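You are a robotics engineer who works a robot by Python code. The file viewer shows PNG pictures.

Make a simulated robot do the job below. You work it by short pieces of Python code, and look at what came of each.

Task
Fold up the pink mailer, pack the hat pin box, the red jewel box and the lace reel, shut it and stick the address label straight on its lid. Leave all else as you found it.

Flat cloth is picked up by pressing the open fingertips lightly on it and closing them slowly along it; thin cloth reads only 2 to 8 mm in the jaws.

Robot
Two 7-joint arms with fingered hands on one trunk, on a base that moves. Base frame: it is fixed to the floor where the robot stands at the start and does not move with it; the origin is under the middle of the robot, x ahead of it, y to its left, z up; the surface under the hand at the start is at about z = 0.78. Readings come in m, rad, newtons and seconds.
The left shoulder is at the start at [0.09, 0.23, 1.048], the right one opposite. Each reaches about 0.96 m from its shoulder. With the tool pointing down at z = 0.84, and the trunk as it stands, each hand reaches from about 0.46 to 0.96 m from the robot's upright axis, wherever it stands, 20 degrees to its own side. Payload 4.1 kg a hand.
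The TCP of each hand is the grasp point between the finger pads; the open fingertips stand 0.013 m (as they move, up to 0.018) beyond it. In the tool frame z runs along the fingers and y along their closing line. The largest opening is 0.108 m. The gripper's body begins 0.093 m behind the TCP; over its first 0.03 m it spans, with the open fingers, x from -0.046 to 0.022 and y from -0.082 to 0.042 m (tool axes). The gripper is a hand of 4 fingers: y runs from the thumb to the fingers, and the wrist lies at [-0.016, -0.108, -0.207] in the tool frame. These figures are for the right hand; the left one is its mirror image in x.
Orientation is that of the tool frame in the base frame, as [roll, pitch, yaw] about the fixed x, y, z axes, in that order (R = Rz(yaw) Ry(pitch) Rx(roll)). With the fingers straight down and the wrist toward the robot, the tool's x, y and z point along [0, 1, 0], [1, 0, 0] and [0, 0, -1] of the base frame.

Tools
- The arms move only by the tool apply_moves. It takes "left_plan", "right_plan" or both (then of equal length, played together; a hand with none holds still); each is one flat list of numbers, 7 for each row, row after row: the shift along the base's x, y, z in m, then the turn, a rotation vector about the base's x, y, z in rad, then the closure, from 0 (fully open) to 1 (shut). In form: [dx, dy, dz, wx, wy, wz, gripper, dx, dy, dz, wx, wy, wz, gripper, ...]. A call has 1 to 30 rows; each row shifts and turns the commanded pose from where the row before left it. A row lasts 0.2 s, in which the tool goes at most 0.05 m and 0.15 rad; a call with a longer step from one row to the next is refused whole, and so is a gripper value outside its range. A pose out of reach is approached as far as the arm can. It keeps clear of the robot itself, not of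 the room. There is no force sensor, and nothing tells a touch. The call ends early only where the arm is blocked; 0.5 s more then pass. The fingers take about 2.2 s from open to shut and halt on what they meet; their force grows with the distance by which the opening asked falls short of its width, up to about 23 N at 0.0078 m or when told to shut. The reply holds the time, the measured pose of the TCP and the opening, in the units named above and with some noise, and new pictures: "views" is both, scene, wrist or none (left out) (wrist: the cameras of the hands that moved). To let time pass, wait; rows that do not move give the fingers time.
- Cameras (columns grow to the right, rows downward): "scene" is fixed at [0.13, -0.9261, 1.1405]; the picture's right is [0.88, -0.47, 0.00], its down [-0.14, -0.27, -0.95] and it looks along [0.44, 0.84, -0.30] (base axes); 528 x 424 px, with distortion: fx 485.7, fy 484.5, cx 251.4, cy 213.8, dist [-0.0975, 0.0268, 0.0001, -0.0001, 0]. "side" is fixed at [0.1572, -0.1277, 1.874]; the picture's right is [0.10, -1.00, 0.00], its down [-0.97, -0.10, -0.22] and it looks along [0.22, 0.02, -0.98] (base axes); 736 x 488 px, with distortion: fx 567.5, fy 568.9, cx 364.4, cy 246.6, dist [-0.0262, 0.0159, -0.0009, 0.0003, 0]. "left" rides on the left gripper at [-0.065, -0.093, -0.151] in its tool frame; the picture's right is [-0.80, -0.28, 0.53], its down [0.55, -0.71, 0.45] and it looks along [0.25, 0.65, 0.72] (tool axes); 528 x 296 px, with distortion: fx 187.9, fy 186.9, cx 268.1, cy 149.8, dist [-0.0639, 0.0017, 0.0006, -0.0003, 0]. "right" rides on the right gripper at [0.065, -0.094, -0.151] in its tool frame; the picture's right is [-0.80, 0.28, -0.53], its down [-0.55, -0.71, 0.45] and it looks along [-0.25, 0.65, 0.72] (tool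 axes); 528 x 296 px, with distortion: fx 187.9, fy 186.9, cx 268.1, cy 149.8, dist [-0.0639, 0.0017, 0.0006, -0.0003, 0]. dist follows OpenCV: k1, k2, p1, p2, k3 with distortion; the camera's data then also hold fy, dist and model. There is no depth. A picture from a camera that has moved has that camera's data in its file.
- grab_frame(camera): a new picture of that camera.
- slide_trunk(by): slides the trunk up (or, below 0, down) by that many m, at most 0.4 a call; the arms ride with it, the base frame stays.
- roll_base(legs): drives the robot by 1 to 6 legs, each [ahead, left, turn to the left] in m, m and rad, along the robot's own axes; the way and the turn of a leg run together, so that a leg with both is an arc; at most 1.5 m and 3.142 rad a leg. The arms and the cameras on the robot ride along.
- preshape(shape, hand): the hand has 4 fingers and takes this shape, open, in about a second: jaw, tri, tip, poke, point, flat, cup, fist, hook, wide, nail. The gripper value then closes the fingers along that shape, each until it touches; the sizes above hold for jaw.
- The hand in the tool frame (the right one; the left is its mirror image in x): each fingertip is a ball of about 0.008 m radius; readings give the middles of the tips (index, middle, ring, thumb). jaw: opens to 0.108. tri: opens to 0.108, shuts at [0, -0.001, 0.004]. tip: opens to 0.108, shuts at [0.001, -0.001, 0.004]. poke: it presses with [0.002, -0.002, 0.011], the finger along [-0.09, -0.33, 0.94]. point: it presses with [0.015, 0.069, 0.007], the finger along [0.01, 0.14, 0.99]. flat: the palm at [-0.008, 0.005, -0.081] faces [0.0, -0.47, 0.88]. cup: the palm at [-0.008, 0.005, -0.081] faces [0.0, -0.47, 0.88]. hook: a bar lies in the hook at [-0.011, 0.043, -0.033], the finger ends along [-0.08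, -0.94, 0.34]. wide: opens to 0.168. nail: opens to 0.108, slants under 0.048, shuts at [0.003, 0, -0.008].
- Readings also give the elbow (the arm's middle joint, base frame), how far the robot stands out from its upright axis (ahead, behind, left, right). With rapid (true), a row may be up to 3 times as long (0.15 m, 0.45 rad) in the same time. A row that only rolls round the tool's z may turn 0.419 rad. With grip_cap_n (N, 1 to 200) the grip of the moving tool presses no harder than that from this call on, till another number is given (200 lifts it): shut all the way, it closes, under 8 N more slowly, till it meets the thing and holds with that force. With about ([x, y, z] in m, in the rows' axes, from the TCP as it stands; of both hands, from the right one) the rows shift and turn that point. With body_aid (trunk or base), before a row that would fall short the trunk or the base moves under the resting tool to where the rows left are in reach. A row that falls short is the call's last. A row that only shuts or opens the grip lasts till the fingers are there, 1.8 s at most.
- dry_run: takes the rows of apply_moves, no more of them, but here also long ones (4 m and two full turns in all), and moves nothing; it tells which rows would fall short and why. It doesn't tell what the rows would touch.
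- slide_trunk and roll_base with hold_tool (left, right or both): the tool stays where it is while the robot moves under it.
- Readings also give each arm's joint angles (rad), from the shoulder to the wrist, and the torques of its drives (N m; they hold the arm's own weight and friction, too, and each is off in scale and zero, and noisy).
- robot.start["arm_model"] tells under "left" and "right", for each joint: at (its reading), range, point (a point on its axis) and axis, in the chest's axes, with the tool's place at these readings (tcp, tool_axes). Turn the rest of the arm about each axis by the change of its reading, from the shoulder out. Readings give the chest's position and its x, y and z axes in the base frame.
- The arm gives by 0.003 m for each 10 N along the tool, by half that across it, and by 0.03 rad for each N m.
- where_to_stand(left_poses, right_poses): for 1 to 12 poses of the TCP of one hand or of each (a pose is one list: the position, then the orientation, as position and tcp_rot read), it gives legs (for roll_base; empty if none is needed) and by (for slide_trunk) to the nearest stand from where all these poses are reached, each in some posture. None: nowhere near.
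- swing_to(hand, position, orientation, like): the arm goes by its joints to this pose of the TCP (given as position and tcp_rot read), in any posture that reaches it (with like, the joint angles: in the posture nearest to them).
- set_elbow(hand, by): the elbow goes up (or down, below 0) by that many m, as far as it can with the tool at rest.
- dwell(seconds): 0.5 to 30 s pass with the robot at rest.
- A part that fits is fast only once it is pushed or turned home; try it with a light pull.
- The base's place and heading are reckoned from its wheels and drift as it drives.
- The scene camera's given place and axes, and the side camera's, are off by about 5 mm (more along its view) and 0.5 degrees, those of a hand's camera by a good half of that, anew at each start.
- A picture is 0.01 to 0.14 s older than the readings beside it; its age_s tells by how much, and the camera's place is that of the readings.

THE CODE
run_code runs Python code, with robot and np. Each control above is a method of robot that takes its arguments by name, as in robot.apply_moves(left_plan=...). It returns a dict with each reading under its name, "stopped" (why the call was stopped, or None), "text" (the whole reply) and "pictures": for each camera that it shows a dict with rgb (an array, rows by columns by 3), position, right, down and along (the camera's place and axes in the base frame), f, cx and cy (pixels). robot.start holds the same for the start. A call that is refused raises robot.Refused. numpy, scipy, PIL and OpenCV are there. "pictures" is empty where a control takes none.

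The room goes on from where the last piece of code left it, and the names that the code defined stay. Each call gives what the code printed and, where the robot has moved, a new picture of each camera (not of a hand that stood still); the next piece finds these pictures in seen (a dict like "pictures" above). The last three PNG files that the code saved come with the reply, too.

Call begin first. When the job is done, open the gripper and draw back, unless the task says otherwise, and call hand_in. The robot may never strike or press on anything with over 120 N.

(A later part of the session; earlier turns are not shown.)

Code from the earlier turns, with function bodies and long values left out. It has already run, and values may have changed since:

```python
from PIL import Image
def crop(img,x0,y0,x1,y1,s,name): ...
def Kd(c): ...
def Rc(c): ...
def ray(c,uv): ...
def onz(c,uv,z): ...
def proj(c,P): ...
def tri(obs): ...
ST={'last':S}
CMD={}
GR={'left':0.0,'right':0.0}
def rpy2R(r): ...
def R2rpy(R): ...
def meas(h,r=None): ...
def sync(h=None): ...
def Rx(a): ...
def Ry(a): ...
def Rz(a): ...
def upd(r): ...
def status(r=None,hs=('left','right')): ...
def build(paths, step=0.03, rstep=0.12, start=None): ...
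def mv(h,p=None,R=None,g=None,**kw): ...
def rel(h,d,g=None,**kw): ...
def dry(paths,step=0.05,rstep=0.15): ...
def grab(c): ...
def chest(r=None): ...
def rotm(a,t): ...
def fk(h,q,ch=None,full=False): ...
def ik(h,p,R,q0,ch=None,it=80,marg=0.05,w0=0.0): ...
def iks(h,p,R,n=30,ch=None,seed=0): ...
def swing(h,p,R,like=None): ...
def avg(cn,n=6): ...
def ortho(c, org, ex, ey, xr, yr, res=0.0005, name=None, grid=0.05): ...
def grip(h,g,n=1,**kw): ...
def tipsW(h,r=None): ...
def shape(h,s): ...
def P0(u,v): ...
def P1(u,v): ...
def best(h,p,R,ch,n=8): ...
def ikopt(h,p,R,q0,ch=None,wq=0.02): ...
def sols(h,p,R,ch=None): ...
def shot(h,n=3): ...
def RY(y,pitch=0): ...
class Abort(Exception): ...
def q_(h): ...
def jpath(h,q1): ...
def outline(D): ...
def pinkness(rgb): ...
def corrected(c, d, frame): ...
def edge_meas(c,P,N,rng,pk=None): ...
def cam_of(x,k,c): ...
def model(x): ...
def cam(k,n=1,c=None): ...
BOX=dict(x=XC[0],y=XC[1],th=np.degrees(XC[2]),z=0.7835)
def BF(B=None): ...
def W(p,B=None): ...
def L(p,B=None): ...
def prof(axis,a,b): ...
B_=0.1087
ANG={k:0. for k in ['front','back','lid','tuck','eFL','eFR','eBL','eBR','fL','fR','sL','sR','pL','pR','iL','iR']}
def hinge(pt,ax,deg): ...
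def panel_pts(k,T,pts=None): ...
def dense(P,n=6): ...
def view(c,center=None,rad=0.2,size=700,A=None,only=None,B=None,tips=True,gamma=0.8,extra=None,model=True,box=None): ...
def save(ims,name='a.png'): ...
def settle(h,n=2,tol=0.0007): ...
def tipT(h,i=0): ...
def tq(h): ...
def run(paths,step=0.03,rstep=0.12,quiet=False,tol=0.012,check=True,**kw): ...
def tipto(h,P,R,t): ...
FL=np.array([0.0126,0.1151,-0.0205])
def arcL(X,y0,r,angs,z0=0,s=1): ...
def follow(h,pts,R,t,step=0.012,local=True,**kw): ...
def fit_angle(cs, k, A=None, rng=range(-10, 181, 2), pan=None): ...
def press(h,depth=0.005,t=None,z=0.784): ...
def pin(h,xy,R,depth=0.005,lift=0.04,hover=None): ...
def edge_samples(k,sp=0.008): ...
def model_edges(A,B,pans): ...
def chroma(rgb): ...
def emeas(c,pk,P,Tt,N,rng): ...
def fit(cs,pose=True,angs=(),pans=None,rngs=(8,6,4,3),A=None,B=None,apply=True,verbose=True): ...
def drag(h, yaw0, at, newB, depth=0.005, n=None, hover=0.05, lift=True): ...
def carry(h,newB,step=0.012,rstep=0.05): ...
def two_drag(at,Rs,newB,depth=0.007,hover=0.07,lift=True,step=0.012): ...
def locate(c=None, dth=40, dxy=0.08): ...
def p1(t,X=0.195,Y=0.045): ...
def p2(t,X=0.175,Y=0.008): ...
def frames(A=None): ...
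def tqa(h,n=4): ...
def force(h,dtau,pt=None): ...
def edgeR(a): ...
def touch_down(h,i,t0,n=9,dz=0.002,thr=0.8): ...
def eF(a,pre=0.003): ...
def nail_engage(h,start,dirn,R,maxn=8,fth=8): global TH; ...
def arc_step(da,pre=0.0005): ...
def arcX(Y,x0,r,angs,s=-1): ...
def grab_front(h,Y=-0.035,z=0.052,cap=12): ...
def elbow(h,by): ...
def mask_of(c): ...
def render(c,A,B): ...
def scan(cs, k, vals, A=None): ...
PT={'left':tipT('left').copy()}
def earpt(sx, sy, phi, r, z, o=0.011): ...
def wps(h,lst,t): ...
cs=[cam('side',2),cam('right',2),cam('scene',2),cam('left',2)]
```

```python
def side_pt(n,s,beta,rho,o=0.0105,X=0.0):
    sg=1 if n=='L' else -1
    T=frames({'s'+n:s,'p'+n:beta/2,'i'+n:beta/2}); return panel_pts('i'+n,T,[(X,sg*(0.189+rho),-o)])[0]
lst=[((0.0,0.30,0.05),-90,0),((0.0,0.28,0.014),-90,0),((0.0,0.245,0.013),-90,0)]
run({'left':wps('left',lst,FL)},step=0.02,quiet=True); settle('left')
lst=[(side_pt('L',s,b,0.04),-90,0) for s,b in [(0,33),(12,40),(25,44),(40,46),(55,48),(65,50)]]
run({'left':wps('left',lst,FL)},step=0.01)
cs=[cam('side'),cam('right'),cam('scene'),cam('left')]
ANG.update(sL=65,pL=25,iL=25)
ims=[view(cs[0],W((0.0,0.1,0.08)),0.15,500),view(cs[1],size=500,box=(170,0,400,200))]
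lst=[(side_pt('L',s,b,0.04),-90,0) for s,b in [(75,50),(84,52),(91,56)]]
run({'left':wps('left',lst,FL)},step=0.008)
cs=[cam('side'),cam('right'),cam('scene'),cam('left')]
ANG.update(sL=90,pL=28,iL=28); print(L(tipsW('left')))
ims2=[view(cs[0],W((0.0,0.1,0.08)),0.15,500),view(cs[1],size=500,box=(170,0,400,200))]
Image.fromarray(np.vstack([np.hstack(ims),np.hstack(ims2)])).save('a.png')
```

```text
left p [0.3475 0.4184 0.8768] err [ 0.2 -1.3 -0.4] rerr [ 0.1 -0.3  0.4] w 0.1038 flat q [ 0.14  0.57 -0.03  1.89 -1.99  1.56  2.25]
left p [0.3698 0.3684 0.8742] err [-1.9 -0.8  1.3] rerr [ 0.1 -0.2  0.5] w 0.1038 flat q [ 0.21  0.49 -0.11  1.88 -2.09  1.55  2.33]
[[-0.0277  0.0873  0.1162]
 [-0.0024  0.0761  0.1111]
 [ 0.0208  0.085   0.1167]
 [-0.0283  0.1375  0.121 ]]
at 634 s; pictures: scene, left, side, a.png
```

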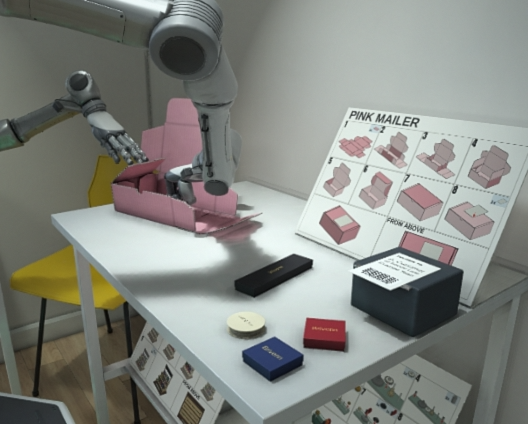

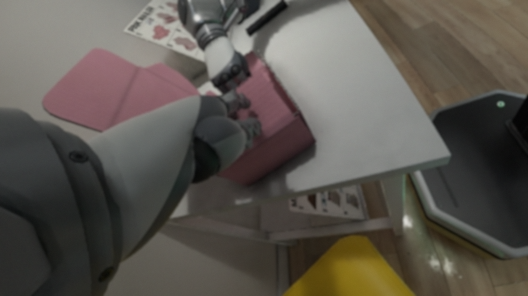

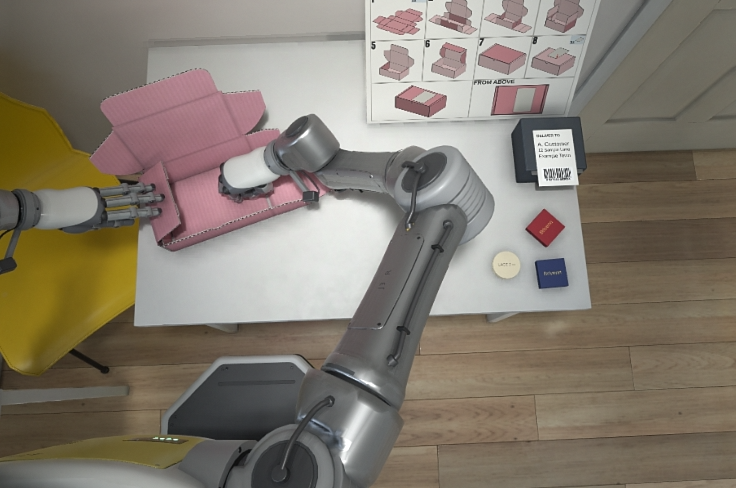

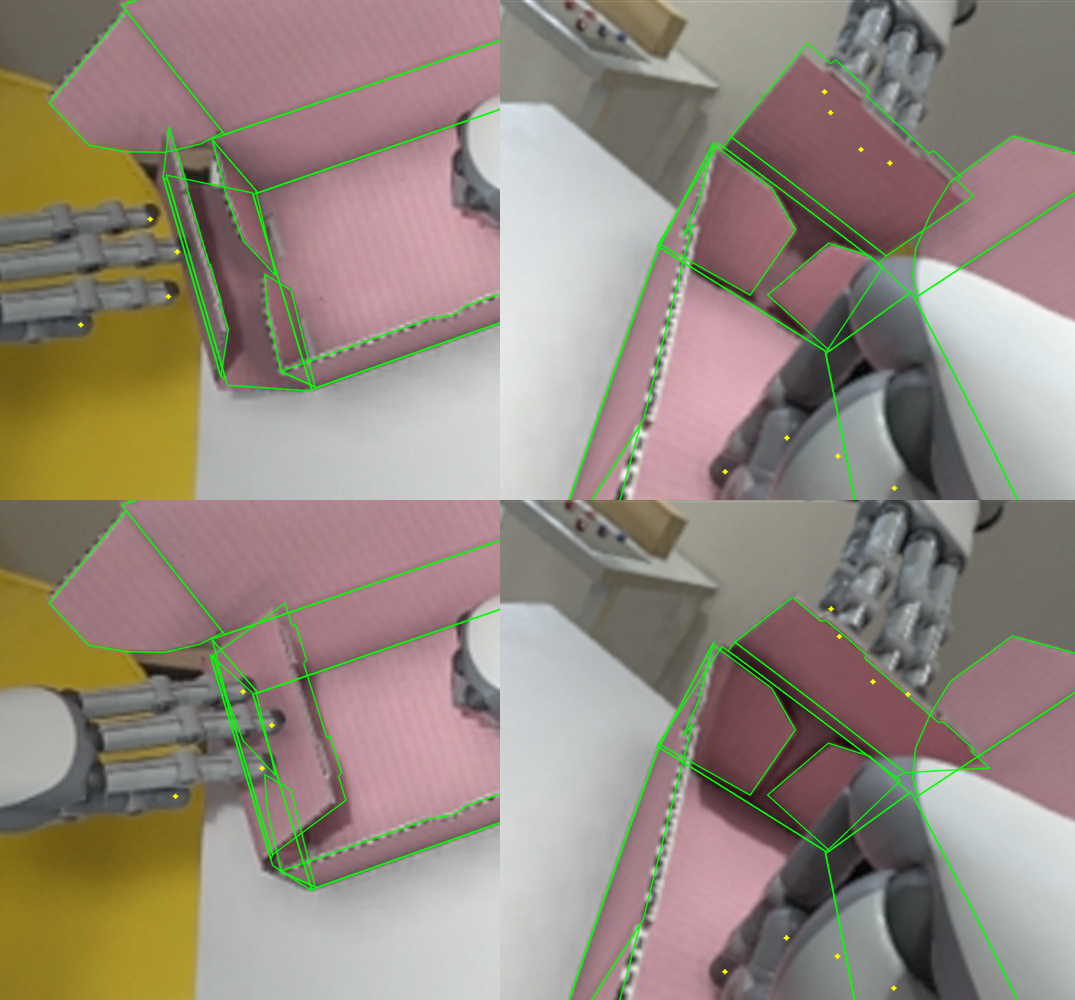

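```python
lst=[(side_pt('L',90,b,r),-90,p) for b,r,p in [(66,.043,3),(78,.047,8),(90,.050,14),(100,.053,20)]]
run({'left':wps('left',lst,FL)},step=0.007,rstep=0.05)
cs=[cam('side'),cam('right'),cam('scene'),cam('left')]
ANG.update(sL=90,pL=50,iL=50); print(L(tipsW('left')))
ims=[view(cs[0],W((0.0,0.1,0.08)),0.12,500),view(cs[1],size=500,box=(170,0,400,200))]
lst=[(side_pt('L',90,b,r),-90,p) for b,r,p in [(110,.055,26),(120,.057,32),(128,.058,36)]]
run({'left':wps('left',lst,FL)},step=0.007,rstep=0.05)
cs=[cam('side'),cam('right'),cam('scene'),cam('left')]
ANG.update(sL=90,pL=63,iL=63); print(L(tipsW('left')))
ims2=[view(cs[0],W((0.0,0.1,0.08)),0.12,500),view(cs[1],size=500,box=(170,0,400,200))]
Image.fromarray(np.vstack([np.hstack(ims),np.hstack(ims2)])).save('a.png')
```

```text
left p [0.3823 0.3436 0.8823] err [-1.1 -1.3 -0.1] rerr [ 0.3 -0.3  0.2] w 0.1038 flat q [ 0.45  0.46 -0.32  1.85 -2.31  1.81  2.57]
[[-0.0274  0.0571  0.087 ]
 [-0.0021  0.0483  0.0784]
 [ 0.0211  0.0547  0.0867]
 [-0.0279  0.1026  0.1087]]
left p [0.3881 0.3375 0.883 ] err [ 0.7  0.9 -0.2] rerr [ 0.1 -0.5  0.1] w 0.1038 flat q [ 0.68  0.5  -0.62  1.73 -2.3   1.89  2.76]
[[-0.0248  0.0563  0.0593]
 [ 0.0004  0.0513  0.0498]
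 [ 0.0237  0.0541  0.0583]
 [-0.0254  0.0942  0.0926]]
at 638 s; pictures: scene, left, side, a.png
```

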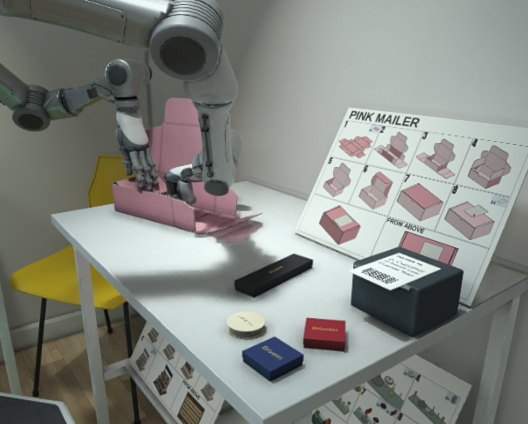

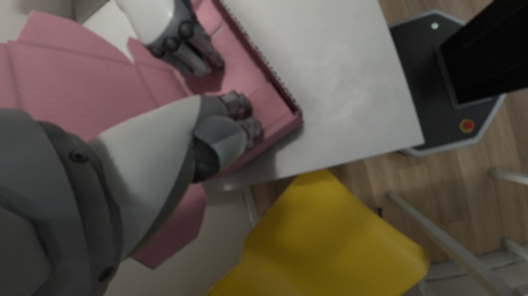

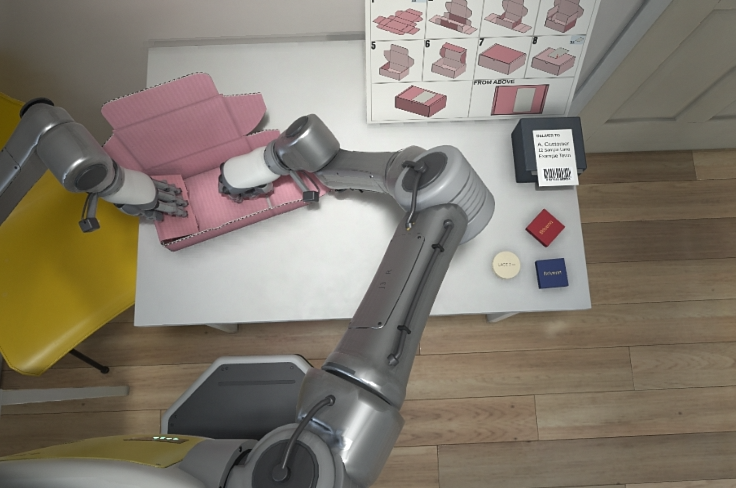

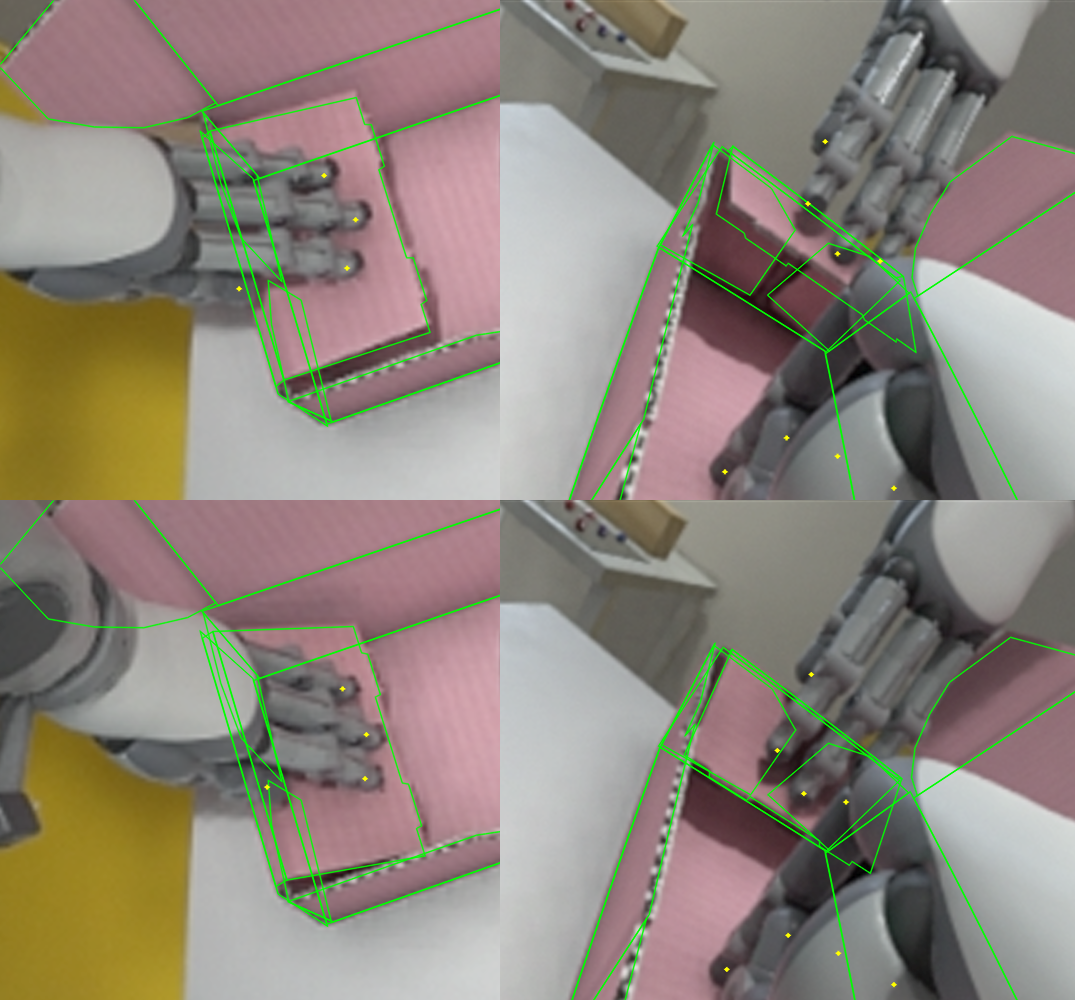

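```python
lst=[(side_pt('L',s,b,r),-90,p) for s,b,r,p in [(90,115,.056,28),(88,100,.055,18),(80,85,.055,10),(65,75,.055,0),(50,65,.05,0)]]+[((0,0.24,0.16),-90,0)]
run({'left':wps('left',lst,FL)},step=0.012,rstep=0.08)
cs=[cam('side',2),cam('right',2),cam('scene',2),cam('left',2)]
ANG.update(sL=60,pL=40,iL=40)
for i in range(2):
    print(scan(cs,'sL',np.arange(40,92,2)),scan(cs,('pL','iL'),np.arange(25,65,1)))
a,b=fit(cs,angs=['sL',('pL','iL')],rngs=(5,4,3))
save([view(cs[0],W((0.0,0.1,0.08)),0.12,500),view(cs[1],size=500,box=(170,0,400,200)),view(cs[3],size=500,box=(170,0,450,250))])
```

```text
left p [0.2993 0.5159 0.9226] err [-1.2 -1.  -0.4] rerr [0.1 0.  0.1] w 0.1038 flat q [ 0.02  0.92  0.01  1.91 -1.66  1.42  2.19]
62 40
62 40
fit n [207, 117, 163, 158] med 0.32 {'x': 0.4644, 'y': 0.2045, 'th': 25.661, 'z': 0.7835} {'sL': 66.5, 'pL': 38.7, 'iL': 38.7}
at 643 s; pictures: scene, left, side, a.png
```

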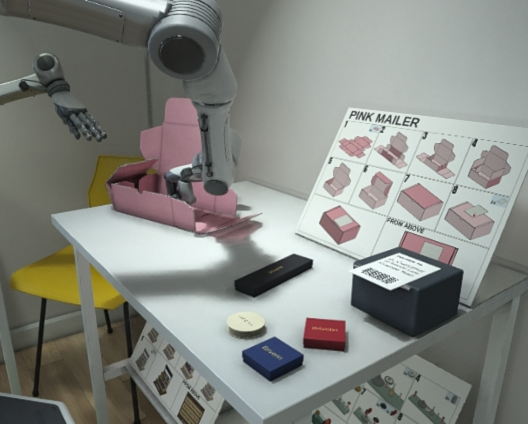

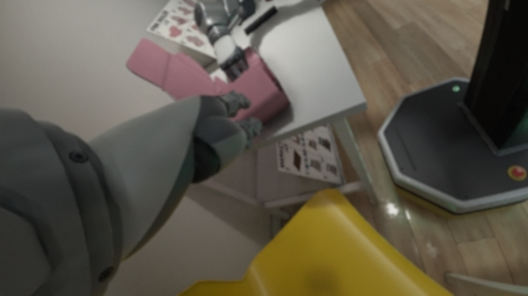

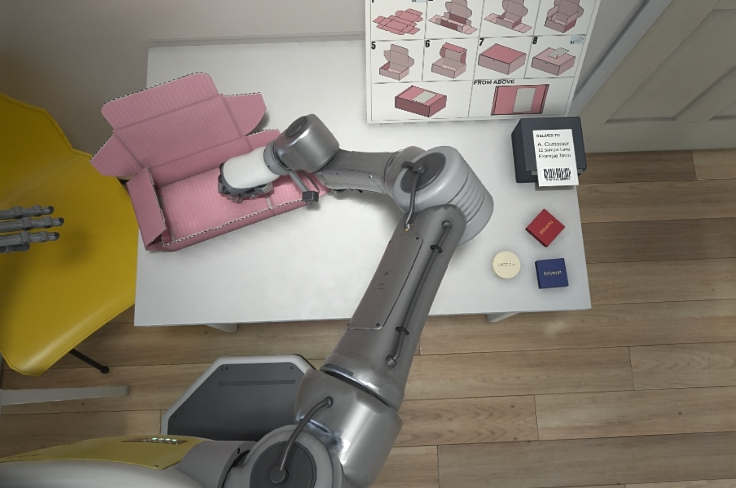

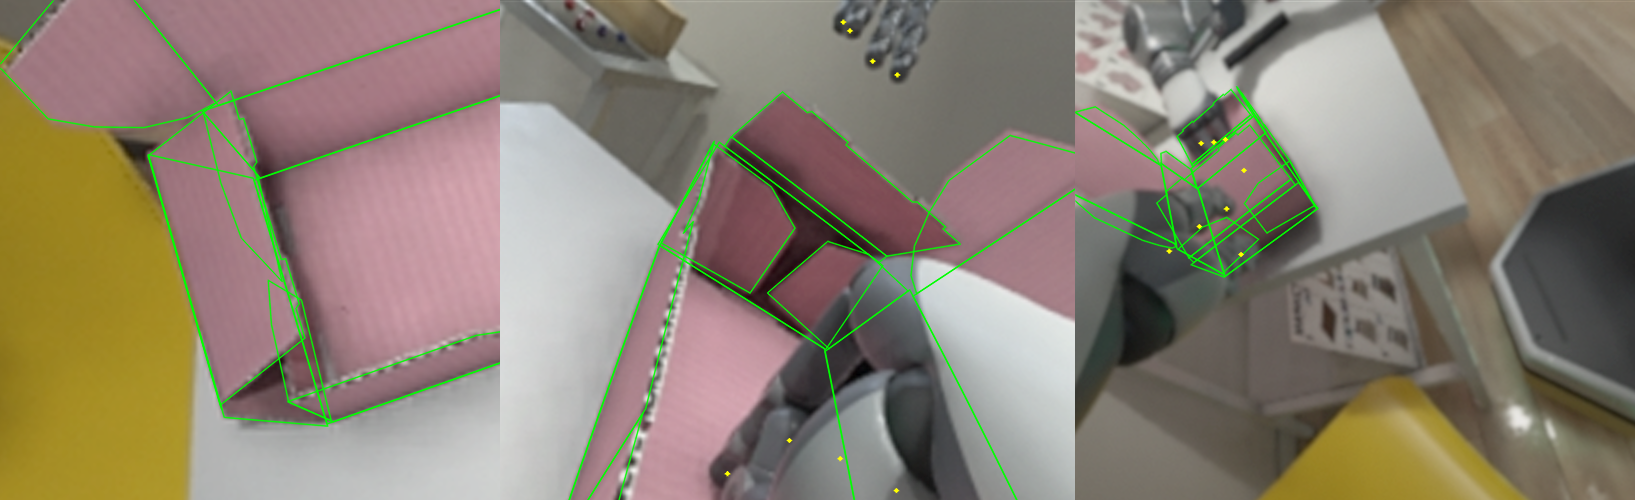

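```python
def jaw_wp(h,n,T,F,X=None):
    # T,F: thumb and finger tip centres as (u,z), u outward from the side crease
    sg=1 if n=='L' else -1; X=-0.008 if X is None else X
    T=np.array(T,float);F=np.array(F,float); D=np.linalg.norm(F-T); pitch=-np.degrees(np.arctan2(F[1]-T[1],T[0]-F[0]))
    R=RY(BOX['th']-90*sg,pitch); m=(T+F)/2
    g=float(np.clip(1-(D-0.016)/0.108,0,1))
    return (W((X,sg*(B_+m[0]),m[1]))-R@np.array([0,0,0.003]),R,g)
def Fpt(beta,rho,s=90):
    p=side_pt('L',s,beta,rho,0.0095); return np.array([p[1]-B_,p[2]])
def Tdir(T,pitch,D): return np.array(T)+D*np.array([-np.cos(np.radians(pitch)),np.sin(np.radians(-pitch))])
shape('left','jaw')
def roll_in(h,n):
    zt=np.array([0.574,0.819])
    T0=np.array([0.045,0.052])
    run({h:[jaw_wp(h,n,T0+zt*0.07,Tdir(T0+zt*0.07,-35,0.124))]},step=0.025,quiet=True); settle(h)
    run({h:[jaw_wp(h,n,T0,Tdir(T0,-35,0.124)),jaw_wp(h,n,(0.025,0.054),Tdir((0.025,0.054),-35,0.12)),jaw_wp(h,n,(0.0095,0.055),Tdir((0.0095,0.055),-35,0.106))]},step=0.008,quiet=True)
    print(L(tipsW(h)))
roll_in('left','L')
cs=[cam('side'),cam('right'),cam('left')]
ANG.update(sL=90)
save([view(cs[0],W((0.0,0.1,0.08)),0.12,500),view(cs[1],size=500,box=(170,0,400,200)),view(cs[2],size=500,box=(170,50,450,296))])
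```

```text
[[-0.0176  0.0397  0.1041]
 [ 0.0008  0.0345  0.111 ]
 [ 0.0206  0.0339  0.1172]
 [-0.004   0.1105  0.0564]]
at 652 s; pictures: scene, left, side, a.png
```

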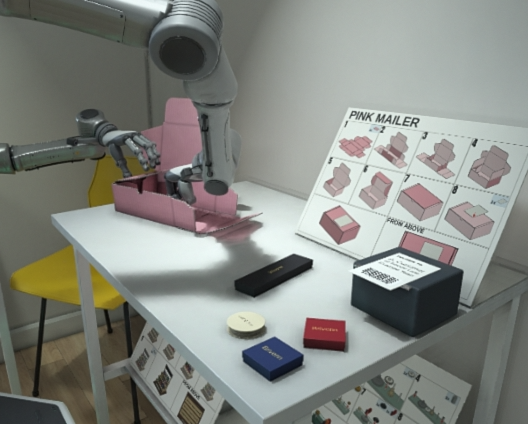

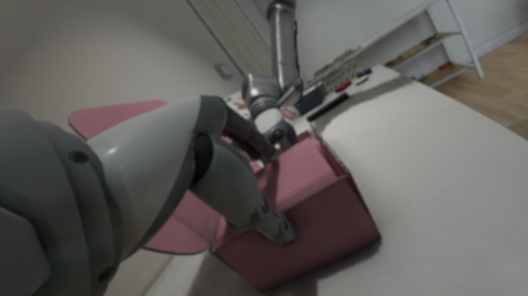

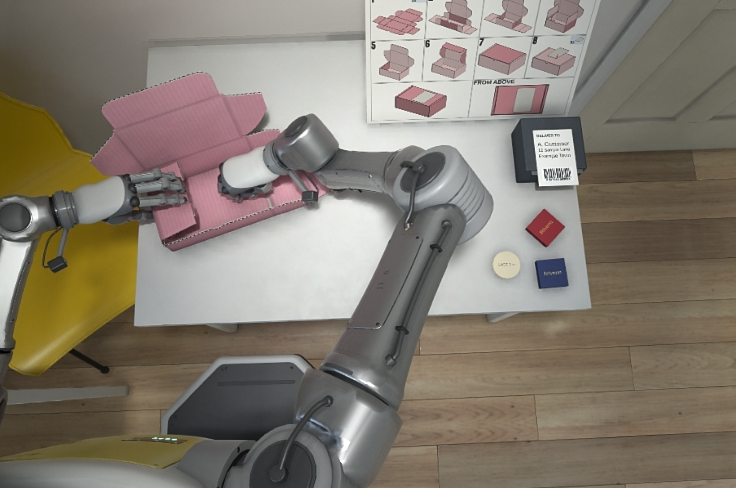

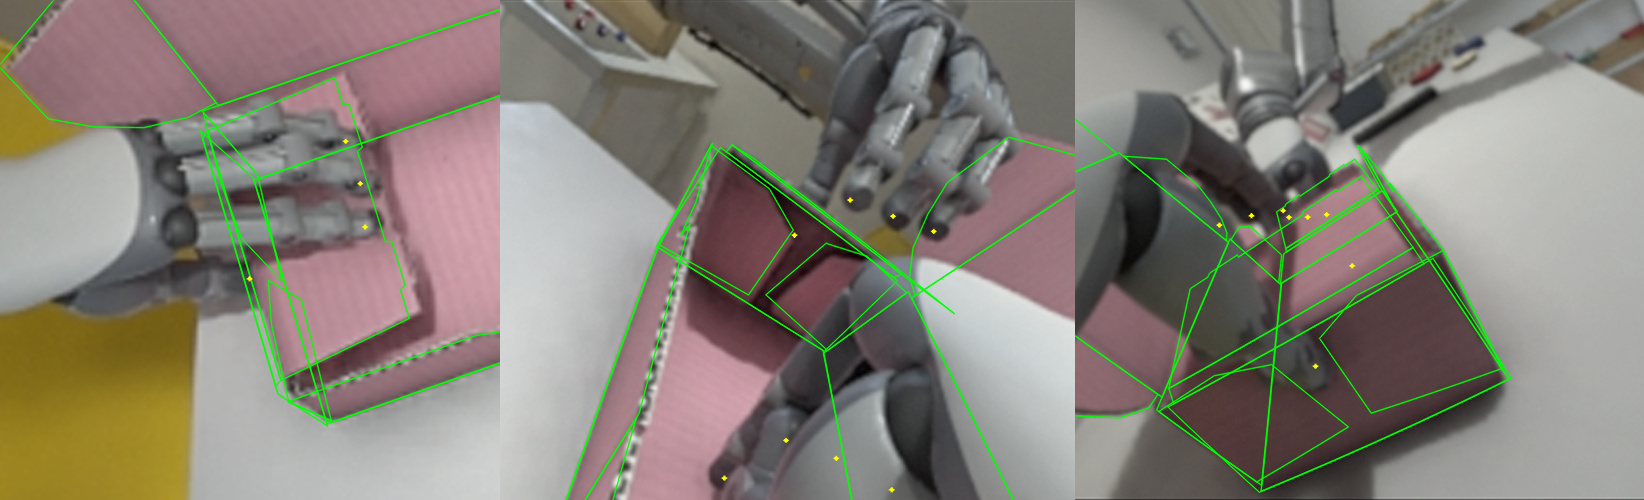

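```python
print(GR['left'],ST['last']['left_grip_width'],ST['last']['left_fingertips'])
r=upd(robot.dwell(seconds=1.0)); print(r['left_grip_width'],r['left_fingertips']); status(hs=['left']); print(L(tipsW('left')))
```

```text
0.16666666666666674 0.0985 [[-0.0089, 0.0418, 0.0075], [0.0095, 0.05, 0.0047], [0.0292, 0.0541, -0.0002], [0.0047, -0.0435, 0.0064]]
0.0896 [[-0.0088, 0.0533, 0.0036], [0.0098, 0.0532, 0.0035], [0.0281, 0.0522, -0.0004], [0.0059, -0.0541, 0.003]]
left p [0.4228 0.2681 0.8709] err [-1.3 -1.9 -0.5] rerr [-0.1  0.3 -0.3] w 0.0896 jaw q [ 0.14  0.34 -0.2   1.62 -1.63  1.08  1.88]
[[-0.0189  0.0297  0.1151]
 [-0.0003  0.0297  0.115 ]
 [ 0.018   0.0326  0.1175]
 [-0.004   0.1179  0.0539]]
at 653 s; pictures: scene, left, side
```

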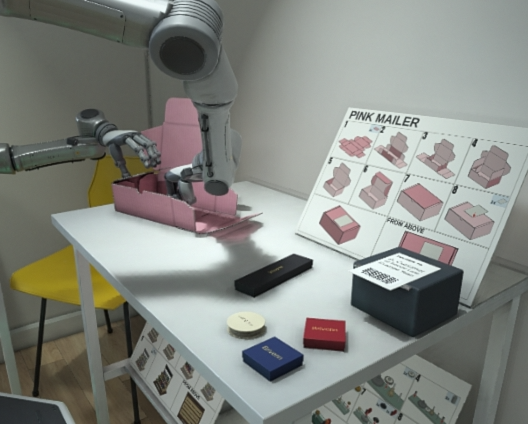

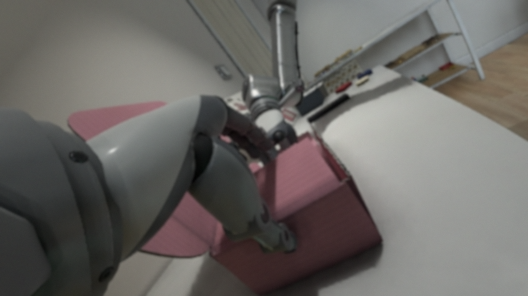

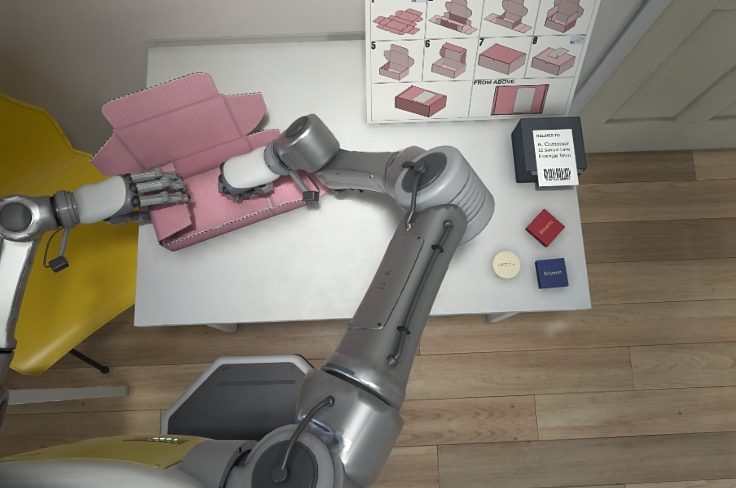

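```python
def jaw_go(h,n,T,F,wait=0.6,pr=True,**kw):
    run({h:[jaw_wp(h,n,T,F)]},step=0.006,rstep=0.05,quiet=True,**kw)
    upd(robot.dwell(seconds=wait))
    if pr:
        t=L(tipsW(h)); print('w',ST['last'][h+'_grip_width'],'u',(np.abs(t[:,1])-B_).round(4),'z',t[:,2].round(4),'want',np.round(F,4),np.round(T,4))
jaw_go('left','L',(0.0105,0.054),(-0.058,0.097))
jaw_go('left','L',(0.0105,0.052),Fpt(100,0.052))
jaw_go('left','L',(0.0105,0.042),Fpt(120,0.053))
cs=[cam('side'),cam('right'),cam('left')]
A={'pL':60,'iL':60}
ims=[view(cs[0],W((0.0,0.1,0.08)),0.1,450,A),view(cs[1],size=450,box=(170,0,400,200),A=A),view(cs[2],size=450,box=(170,50,450,296),A=A)]
jaw_go('left','L',(0.0105,0.032),Fpt(140,0.053))
cs=[cam('side'),cam('right'),cam('left')]
A={'pL':70,'iL':70}
ims2=[view(cs[0],W((0.0,0.1,0.08)),0.1,450,A),view(cs[1],size=450,box=(170,0,400,200),A=A),view(cs[2],size=450,box=(170,50,450,296),A=A)]
Image.fromarray(np.vstack([np.hstack(ims),np.hstack(ims2)])).save('a.png')
```

```text
w 0.062 u [-0.0573 -0.0614 -0.0548  0.0062] z [0.0947 0.0965 0.0974 0.056 ] want [-0.058  0.097] [0.0105 0.054 ]
w 0.057 u [-0.0587 -0.0593 -0.0582  0.0094] z [0.0762 0.0759 0.0808 0.0516] want [-0.0586  0.0779] [0.0105 0.052 ]
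w 0.0541 u [-0.0579 -0.0599 -0.0586  0.0093] z [0.0564 0.057  0.0602 0.0411] want [-0.0571  0.0583] [0.0105 0.042 ]
w 0.0407 u [-0.0486 -0.0483 -0.0458  0.0053] z [0.04   0.0397 0.0436 0.0326] want [-0.0484  0.0409] [0.0105 0.032 ]
at 660 s; pictures: scene, left, side, a.png
```

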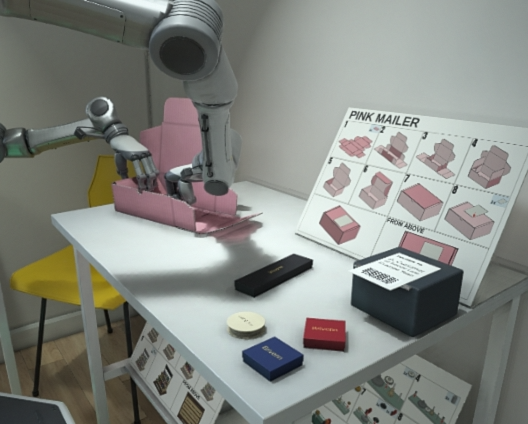

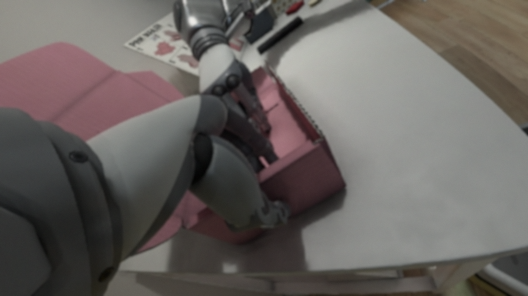

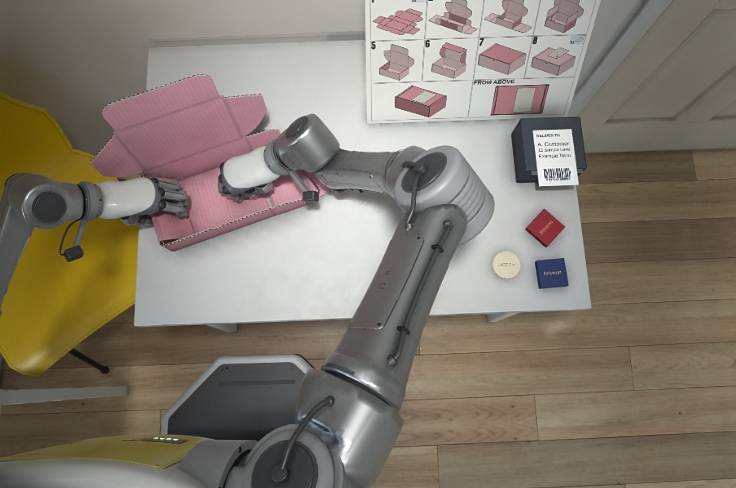

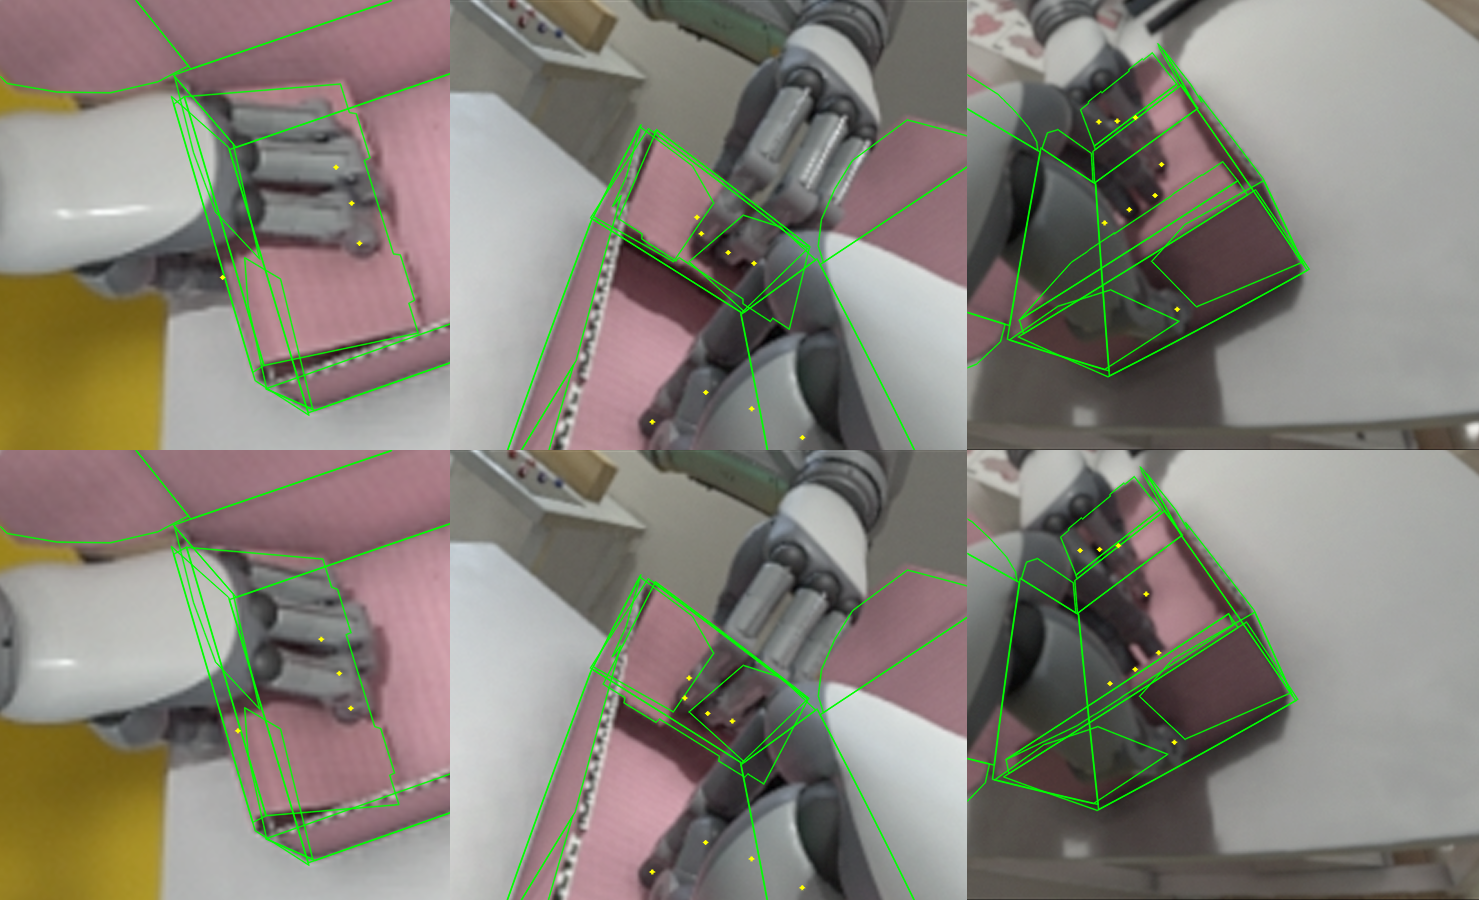

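```python
a,b=fit([cam('side'),cam('scene')],pans=['front','eFR','sR','iR','eBR','base'],rngs=(4,3))
jaw_go('left','L',(0.012,0.027),Fpt(155,0.052)+[0.001,0])
jaw_go('left','L',(0.012,0.024),Fpt(168,0.052)+[0.001,0])
cs=[cam('side'),cam('right'),cam('left')]
A={'pL':84,'iL':84}
ims=[view(cs[0],W((0.0,0.1,0.05)),0.1,500,A),view(cs[1],size=500,box=(190,50,340,200),model=False),view(cs[2],size=500,box=(170,50,450,296),A=A)]
save(ims)
```

```text
fit n [90, 101] med 0.10 {'x': 0.4655, 'y': 0.2042, 'th': 25.5217, 'z': 0.7835} {}
w 0.0323 u [-0.0389 -0.0384 -0.036   0.0066] z [0.0294 0.0292 0.0325 0.0256] want [-0.0369  0.0313] [0.012 0.027]
w 0.024 u [-0.0292 -0.0308 -0.0287  0.0068] z [0.0251 0.0243 0.0292 0.0257] want [-0.0266  0.0247] [0.012 0.024]
at 664 s; pictures: scene, left, side, a.png
```

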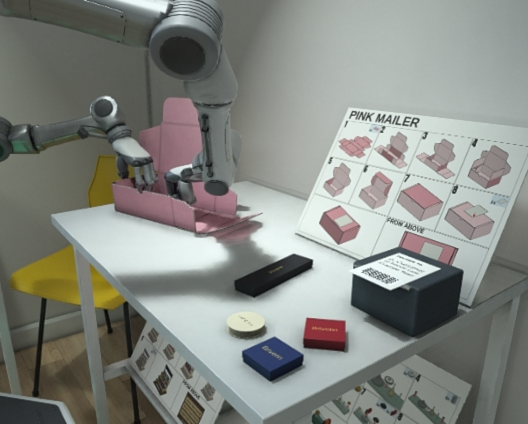

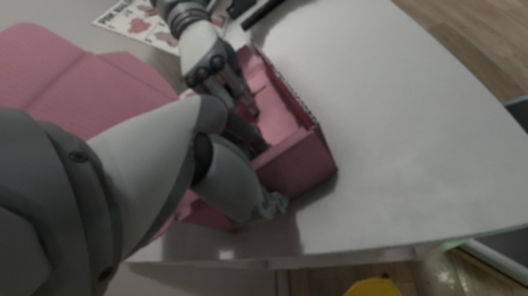

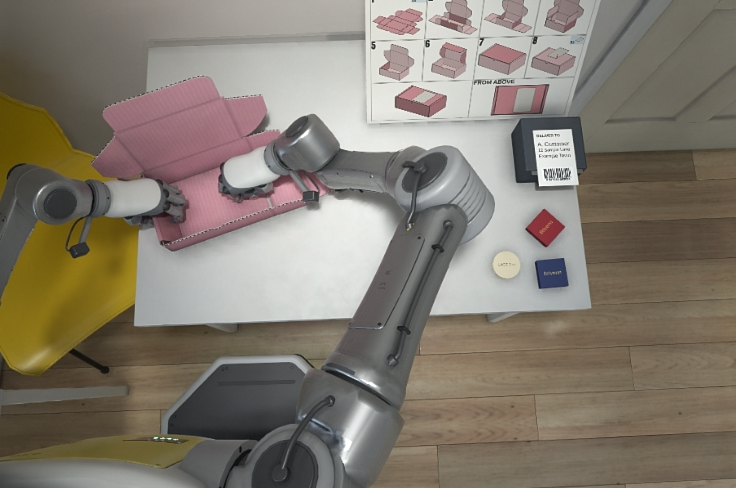

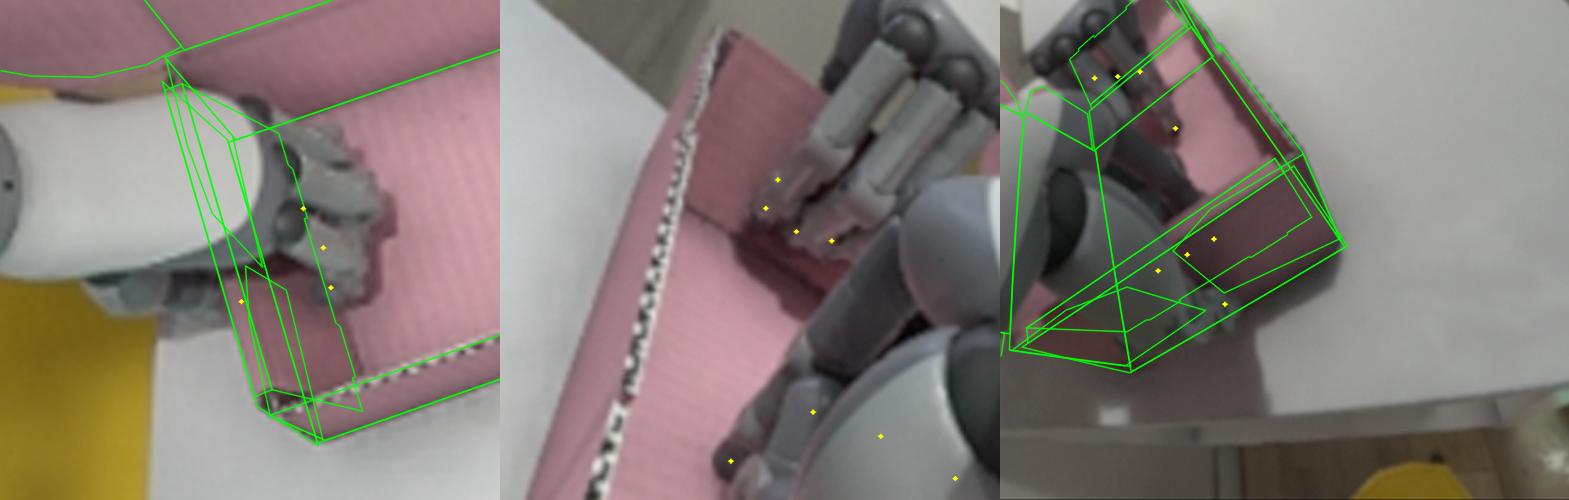

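```python
jaw_go('left','L',(0.011,0.022),(-0.015,0.022))
status(hs=['left'])
r=grip('left',1.0,2); r=upd(robot.dwell(seconds=0.6)); t=L(tipsW('left')); print(r['left_grip_width'],(np.abs(t[:,1])-B_).round(4),t[:,2].round(4))
cs=[cam('side'),cam('right'),cam('left')]
A={'pL':90,'iL':90}
ims=[view(cs[0],W((0.0,0.1,0.05)),0.1,500,A),view(cs[1],size=500,box=(190,50,340,200),model=False),view(cs[2],size=500,box=(170,50,450,296),A=A)]
save(ims)
```

```text
w 0.0142 u [-0.0174 -0.0189 -0.0184  0.0042] z [0.021  0.0207 0.0236 0.0225] want [-0.015  0.022] [0.011 0.022]
left p [0.4129 0.2934 0.8075] err [ 0.6 -3.6 -1. ] rerr [-0.6  0.4 -0.2] w 0.0142 jaw q [ 0.33  0.46 -0.39  1.66 -2.12  1.29  2.36]
0.0102 [-0.0158 -0.0158 -0.0163  0.0051] [0.0217 0.0216 0.0261 0.0233]
at 667 s; pictures: scene, left, side, a.png
```

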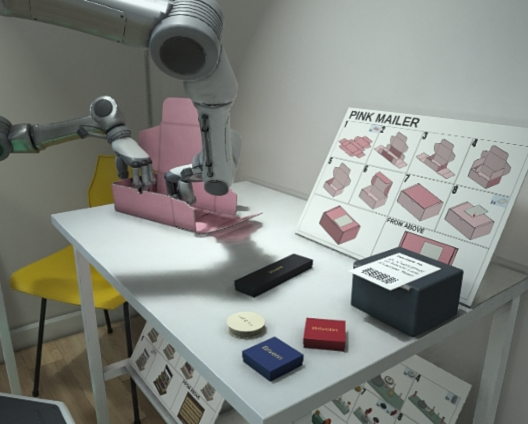

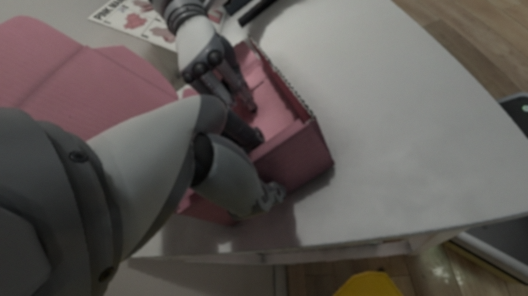

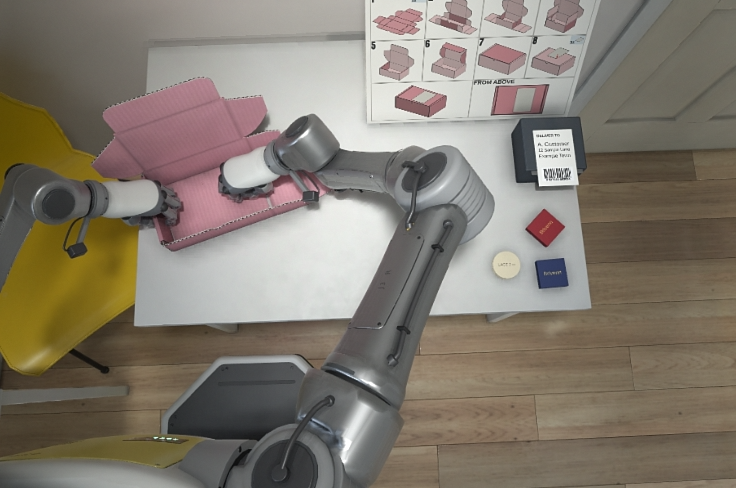

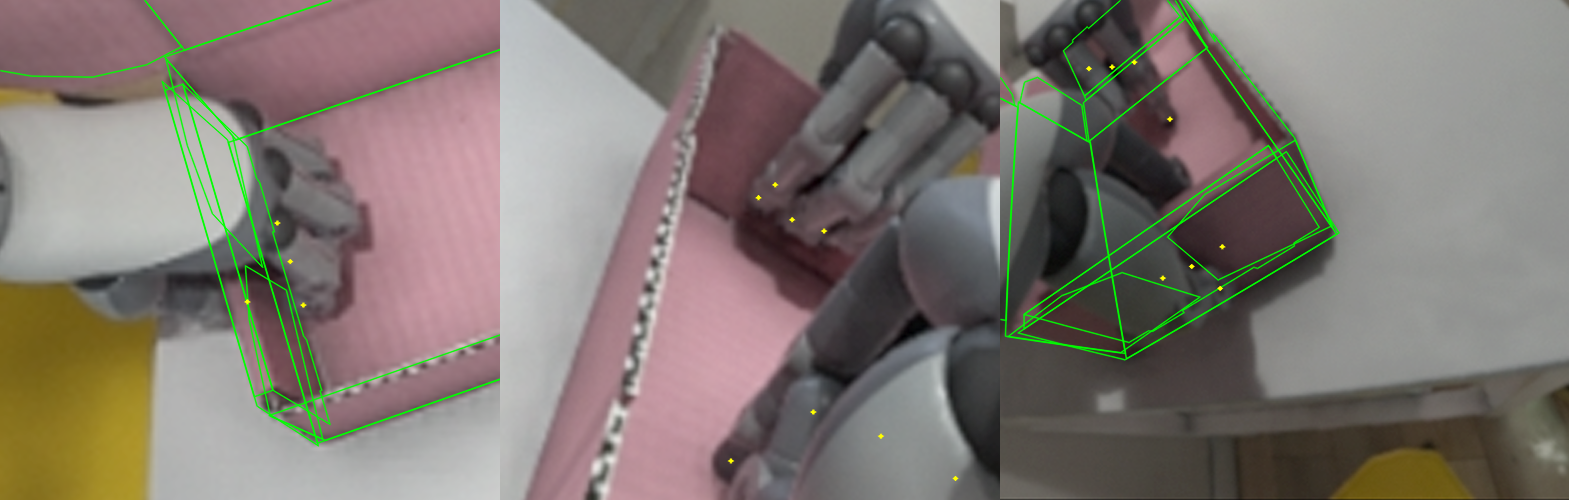

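```python
r=grip('left',0.72,2); r=upd(robot.dwell(seconds=0.8))
ims=[view(cam('right'),size=500,box=(190,50,340,200),model=False)]
r=grip('left',0.5,2); r=upd(robot.dwell(seconds=0.8))
ims+=[view(cam('right'),size=500,box=(190,50,340,200),model=False),view(cam('left'),size=500,box=(170,50,450,296),A=A)]
save(ims)
```

```text
at 671 s; pictures: scene, left, side, a.png
```

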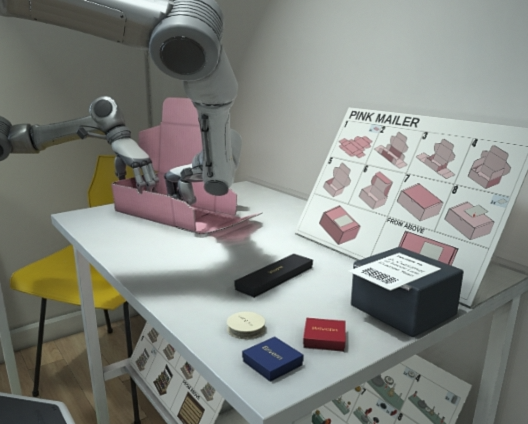

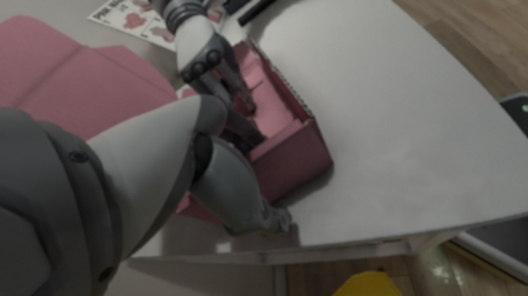

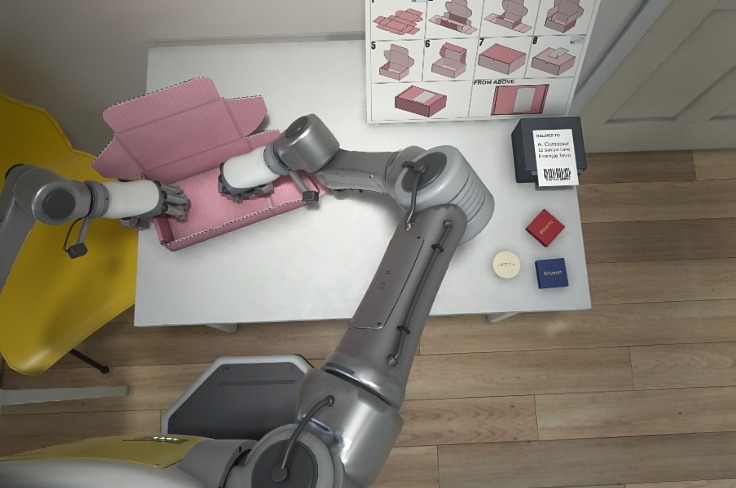

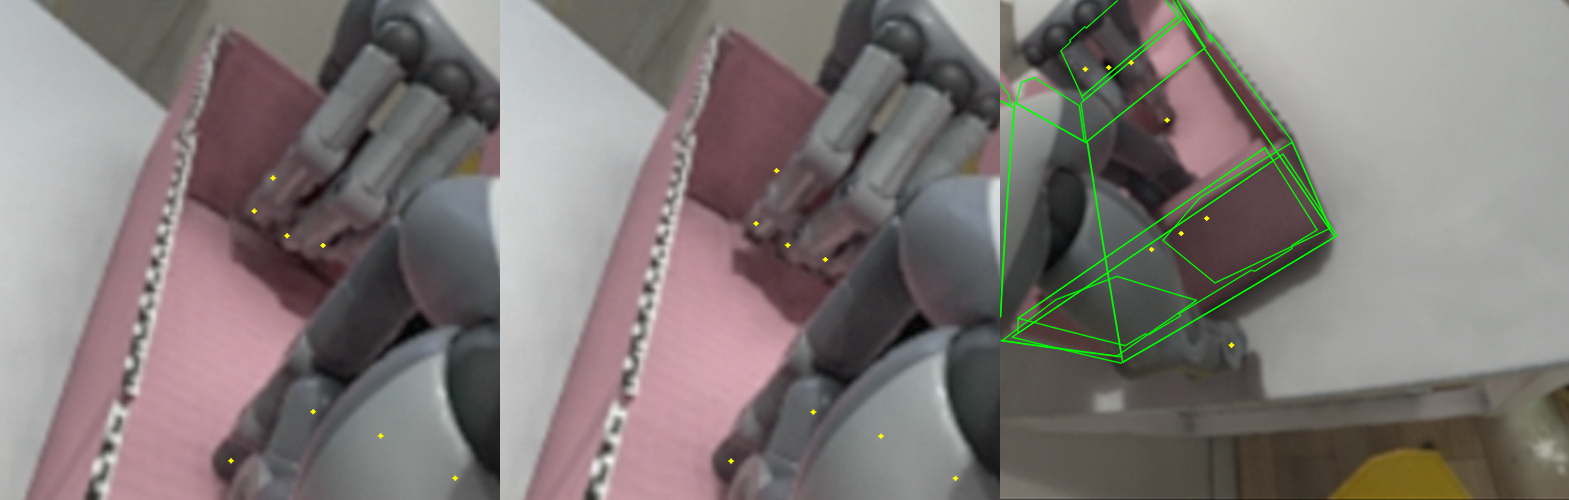

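```python
rel('left',(0,0,0.085),step=0.02,quiet=True)
rel('left',Rz(BOX['th'])@np.array([-0.03,0.10,0.02]),quiet=True)
ANG.update(sL=90,pL=90,iL=90,eFL=90,eBL=90,front=88)
cs=[cam('side',3),cam('right',4),cam('scene',2),cam('left',3)]
scan([cs[0],cs[2]],'back',np.arange(75,100))
a,b=fit(cs[:3],angs=['back','lid','fL'],rngs=(5,4,3))
save([view(cs[0],W((0.0,0.1,0.04)),0.1,600,model=False),view(cs[1],size=600,box=(210,50,340,180),model=False),view(cs[3],W((0,0.1,0.04)),0.1,600,model=False,gamma=0.6)])
```

```text
fit n [202, 130, 207] med 0.28 {'x': 0.4652, 'y': 0.2032, 'th': 25.7467, 'z': 0.7835} {'back': 84.0, 'lid': -1.4, 'fL': 20.9}
at 674 s; pictures: scene, left, side, a.png
```

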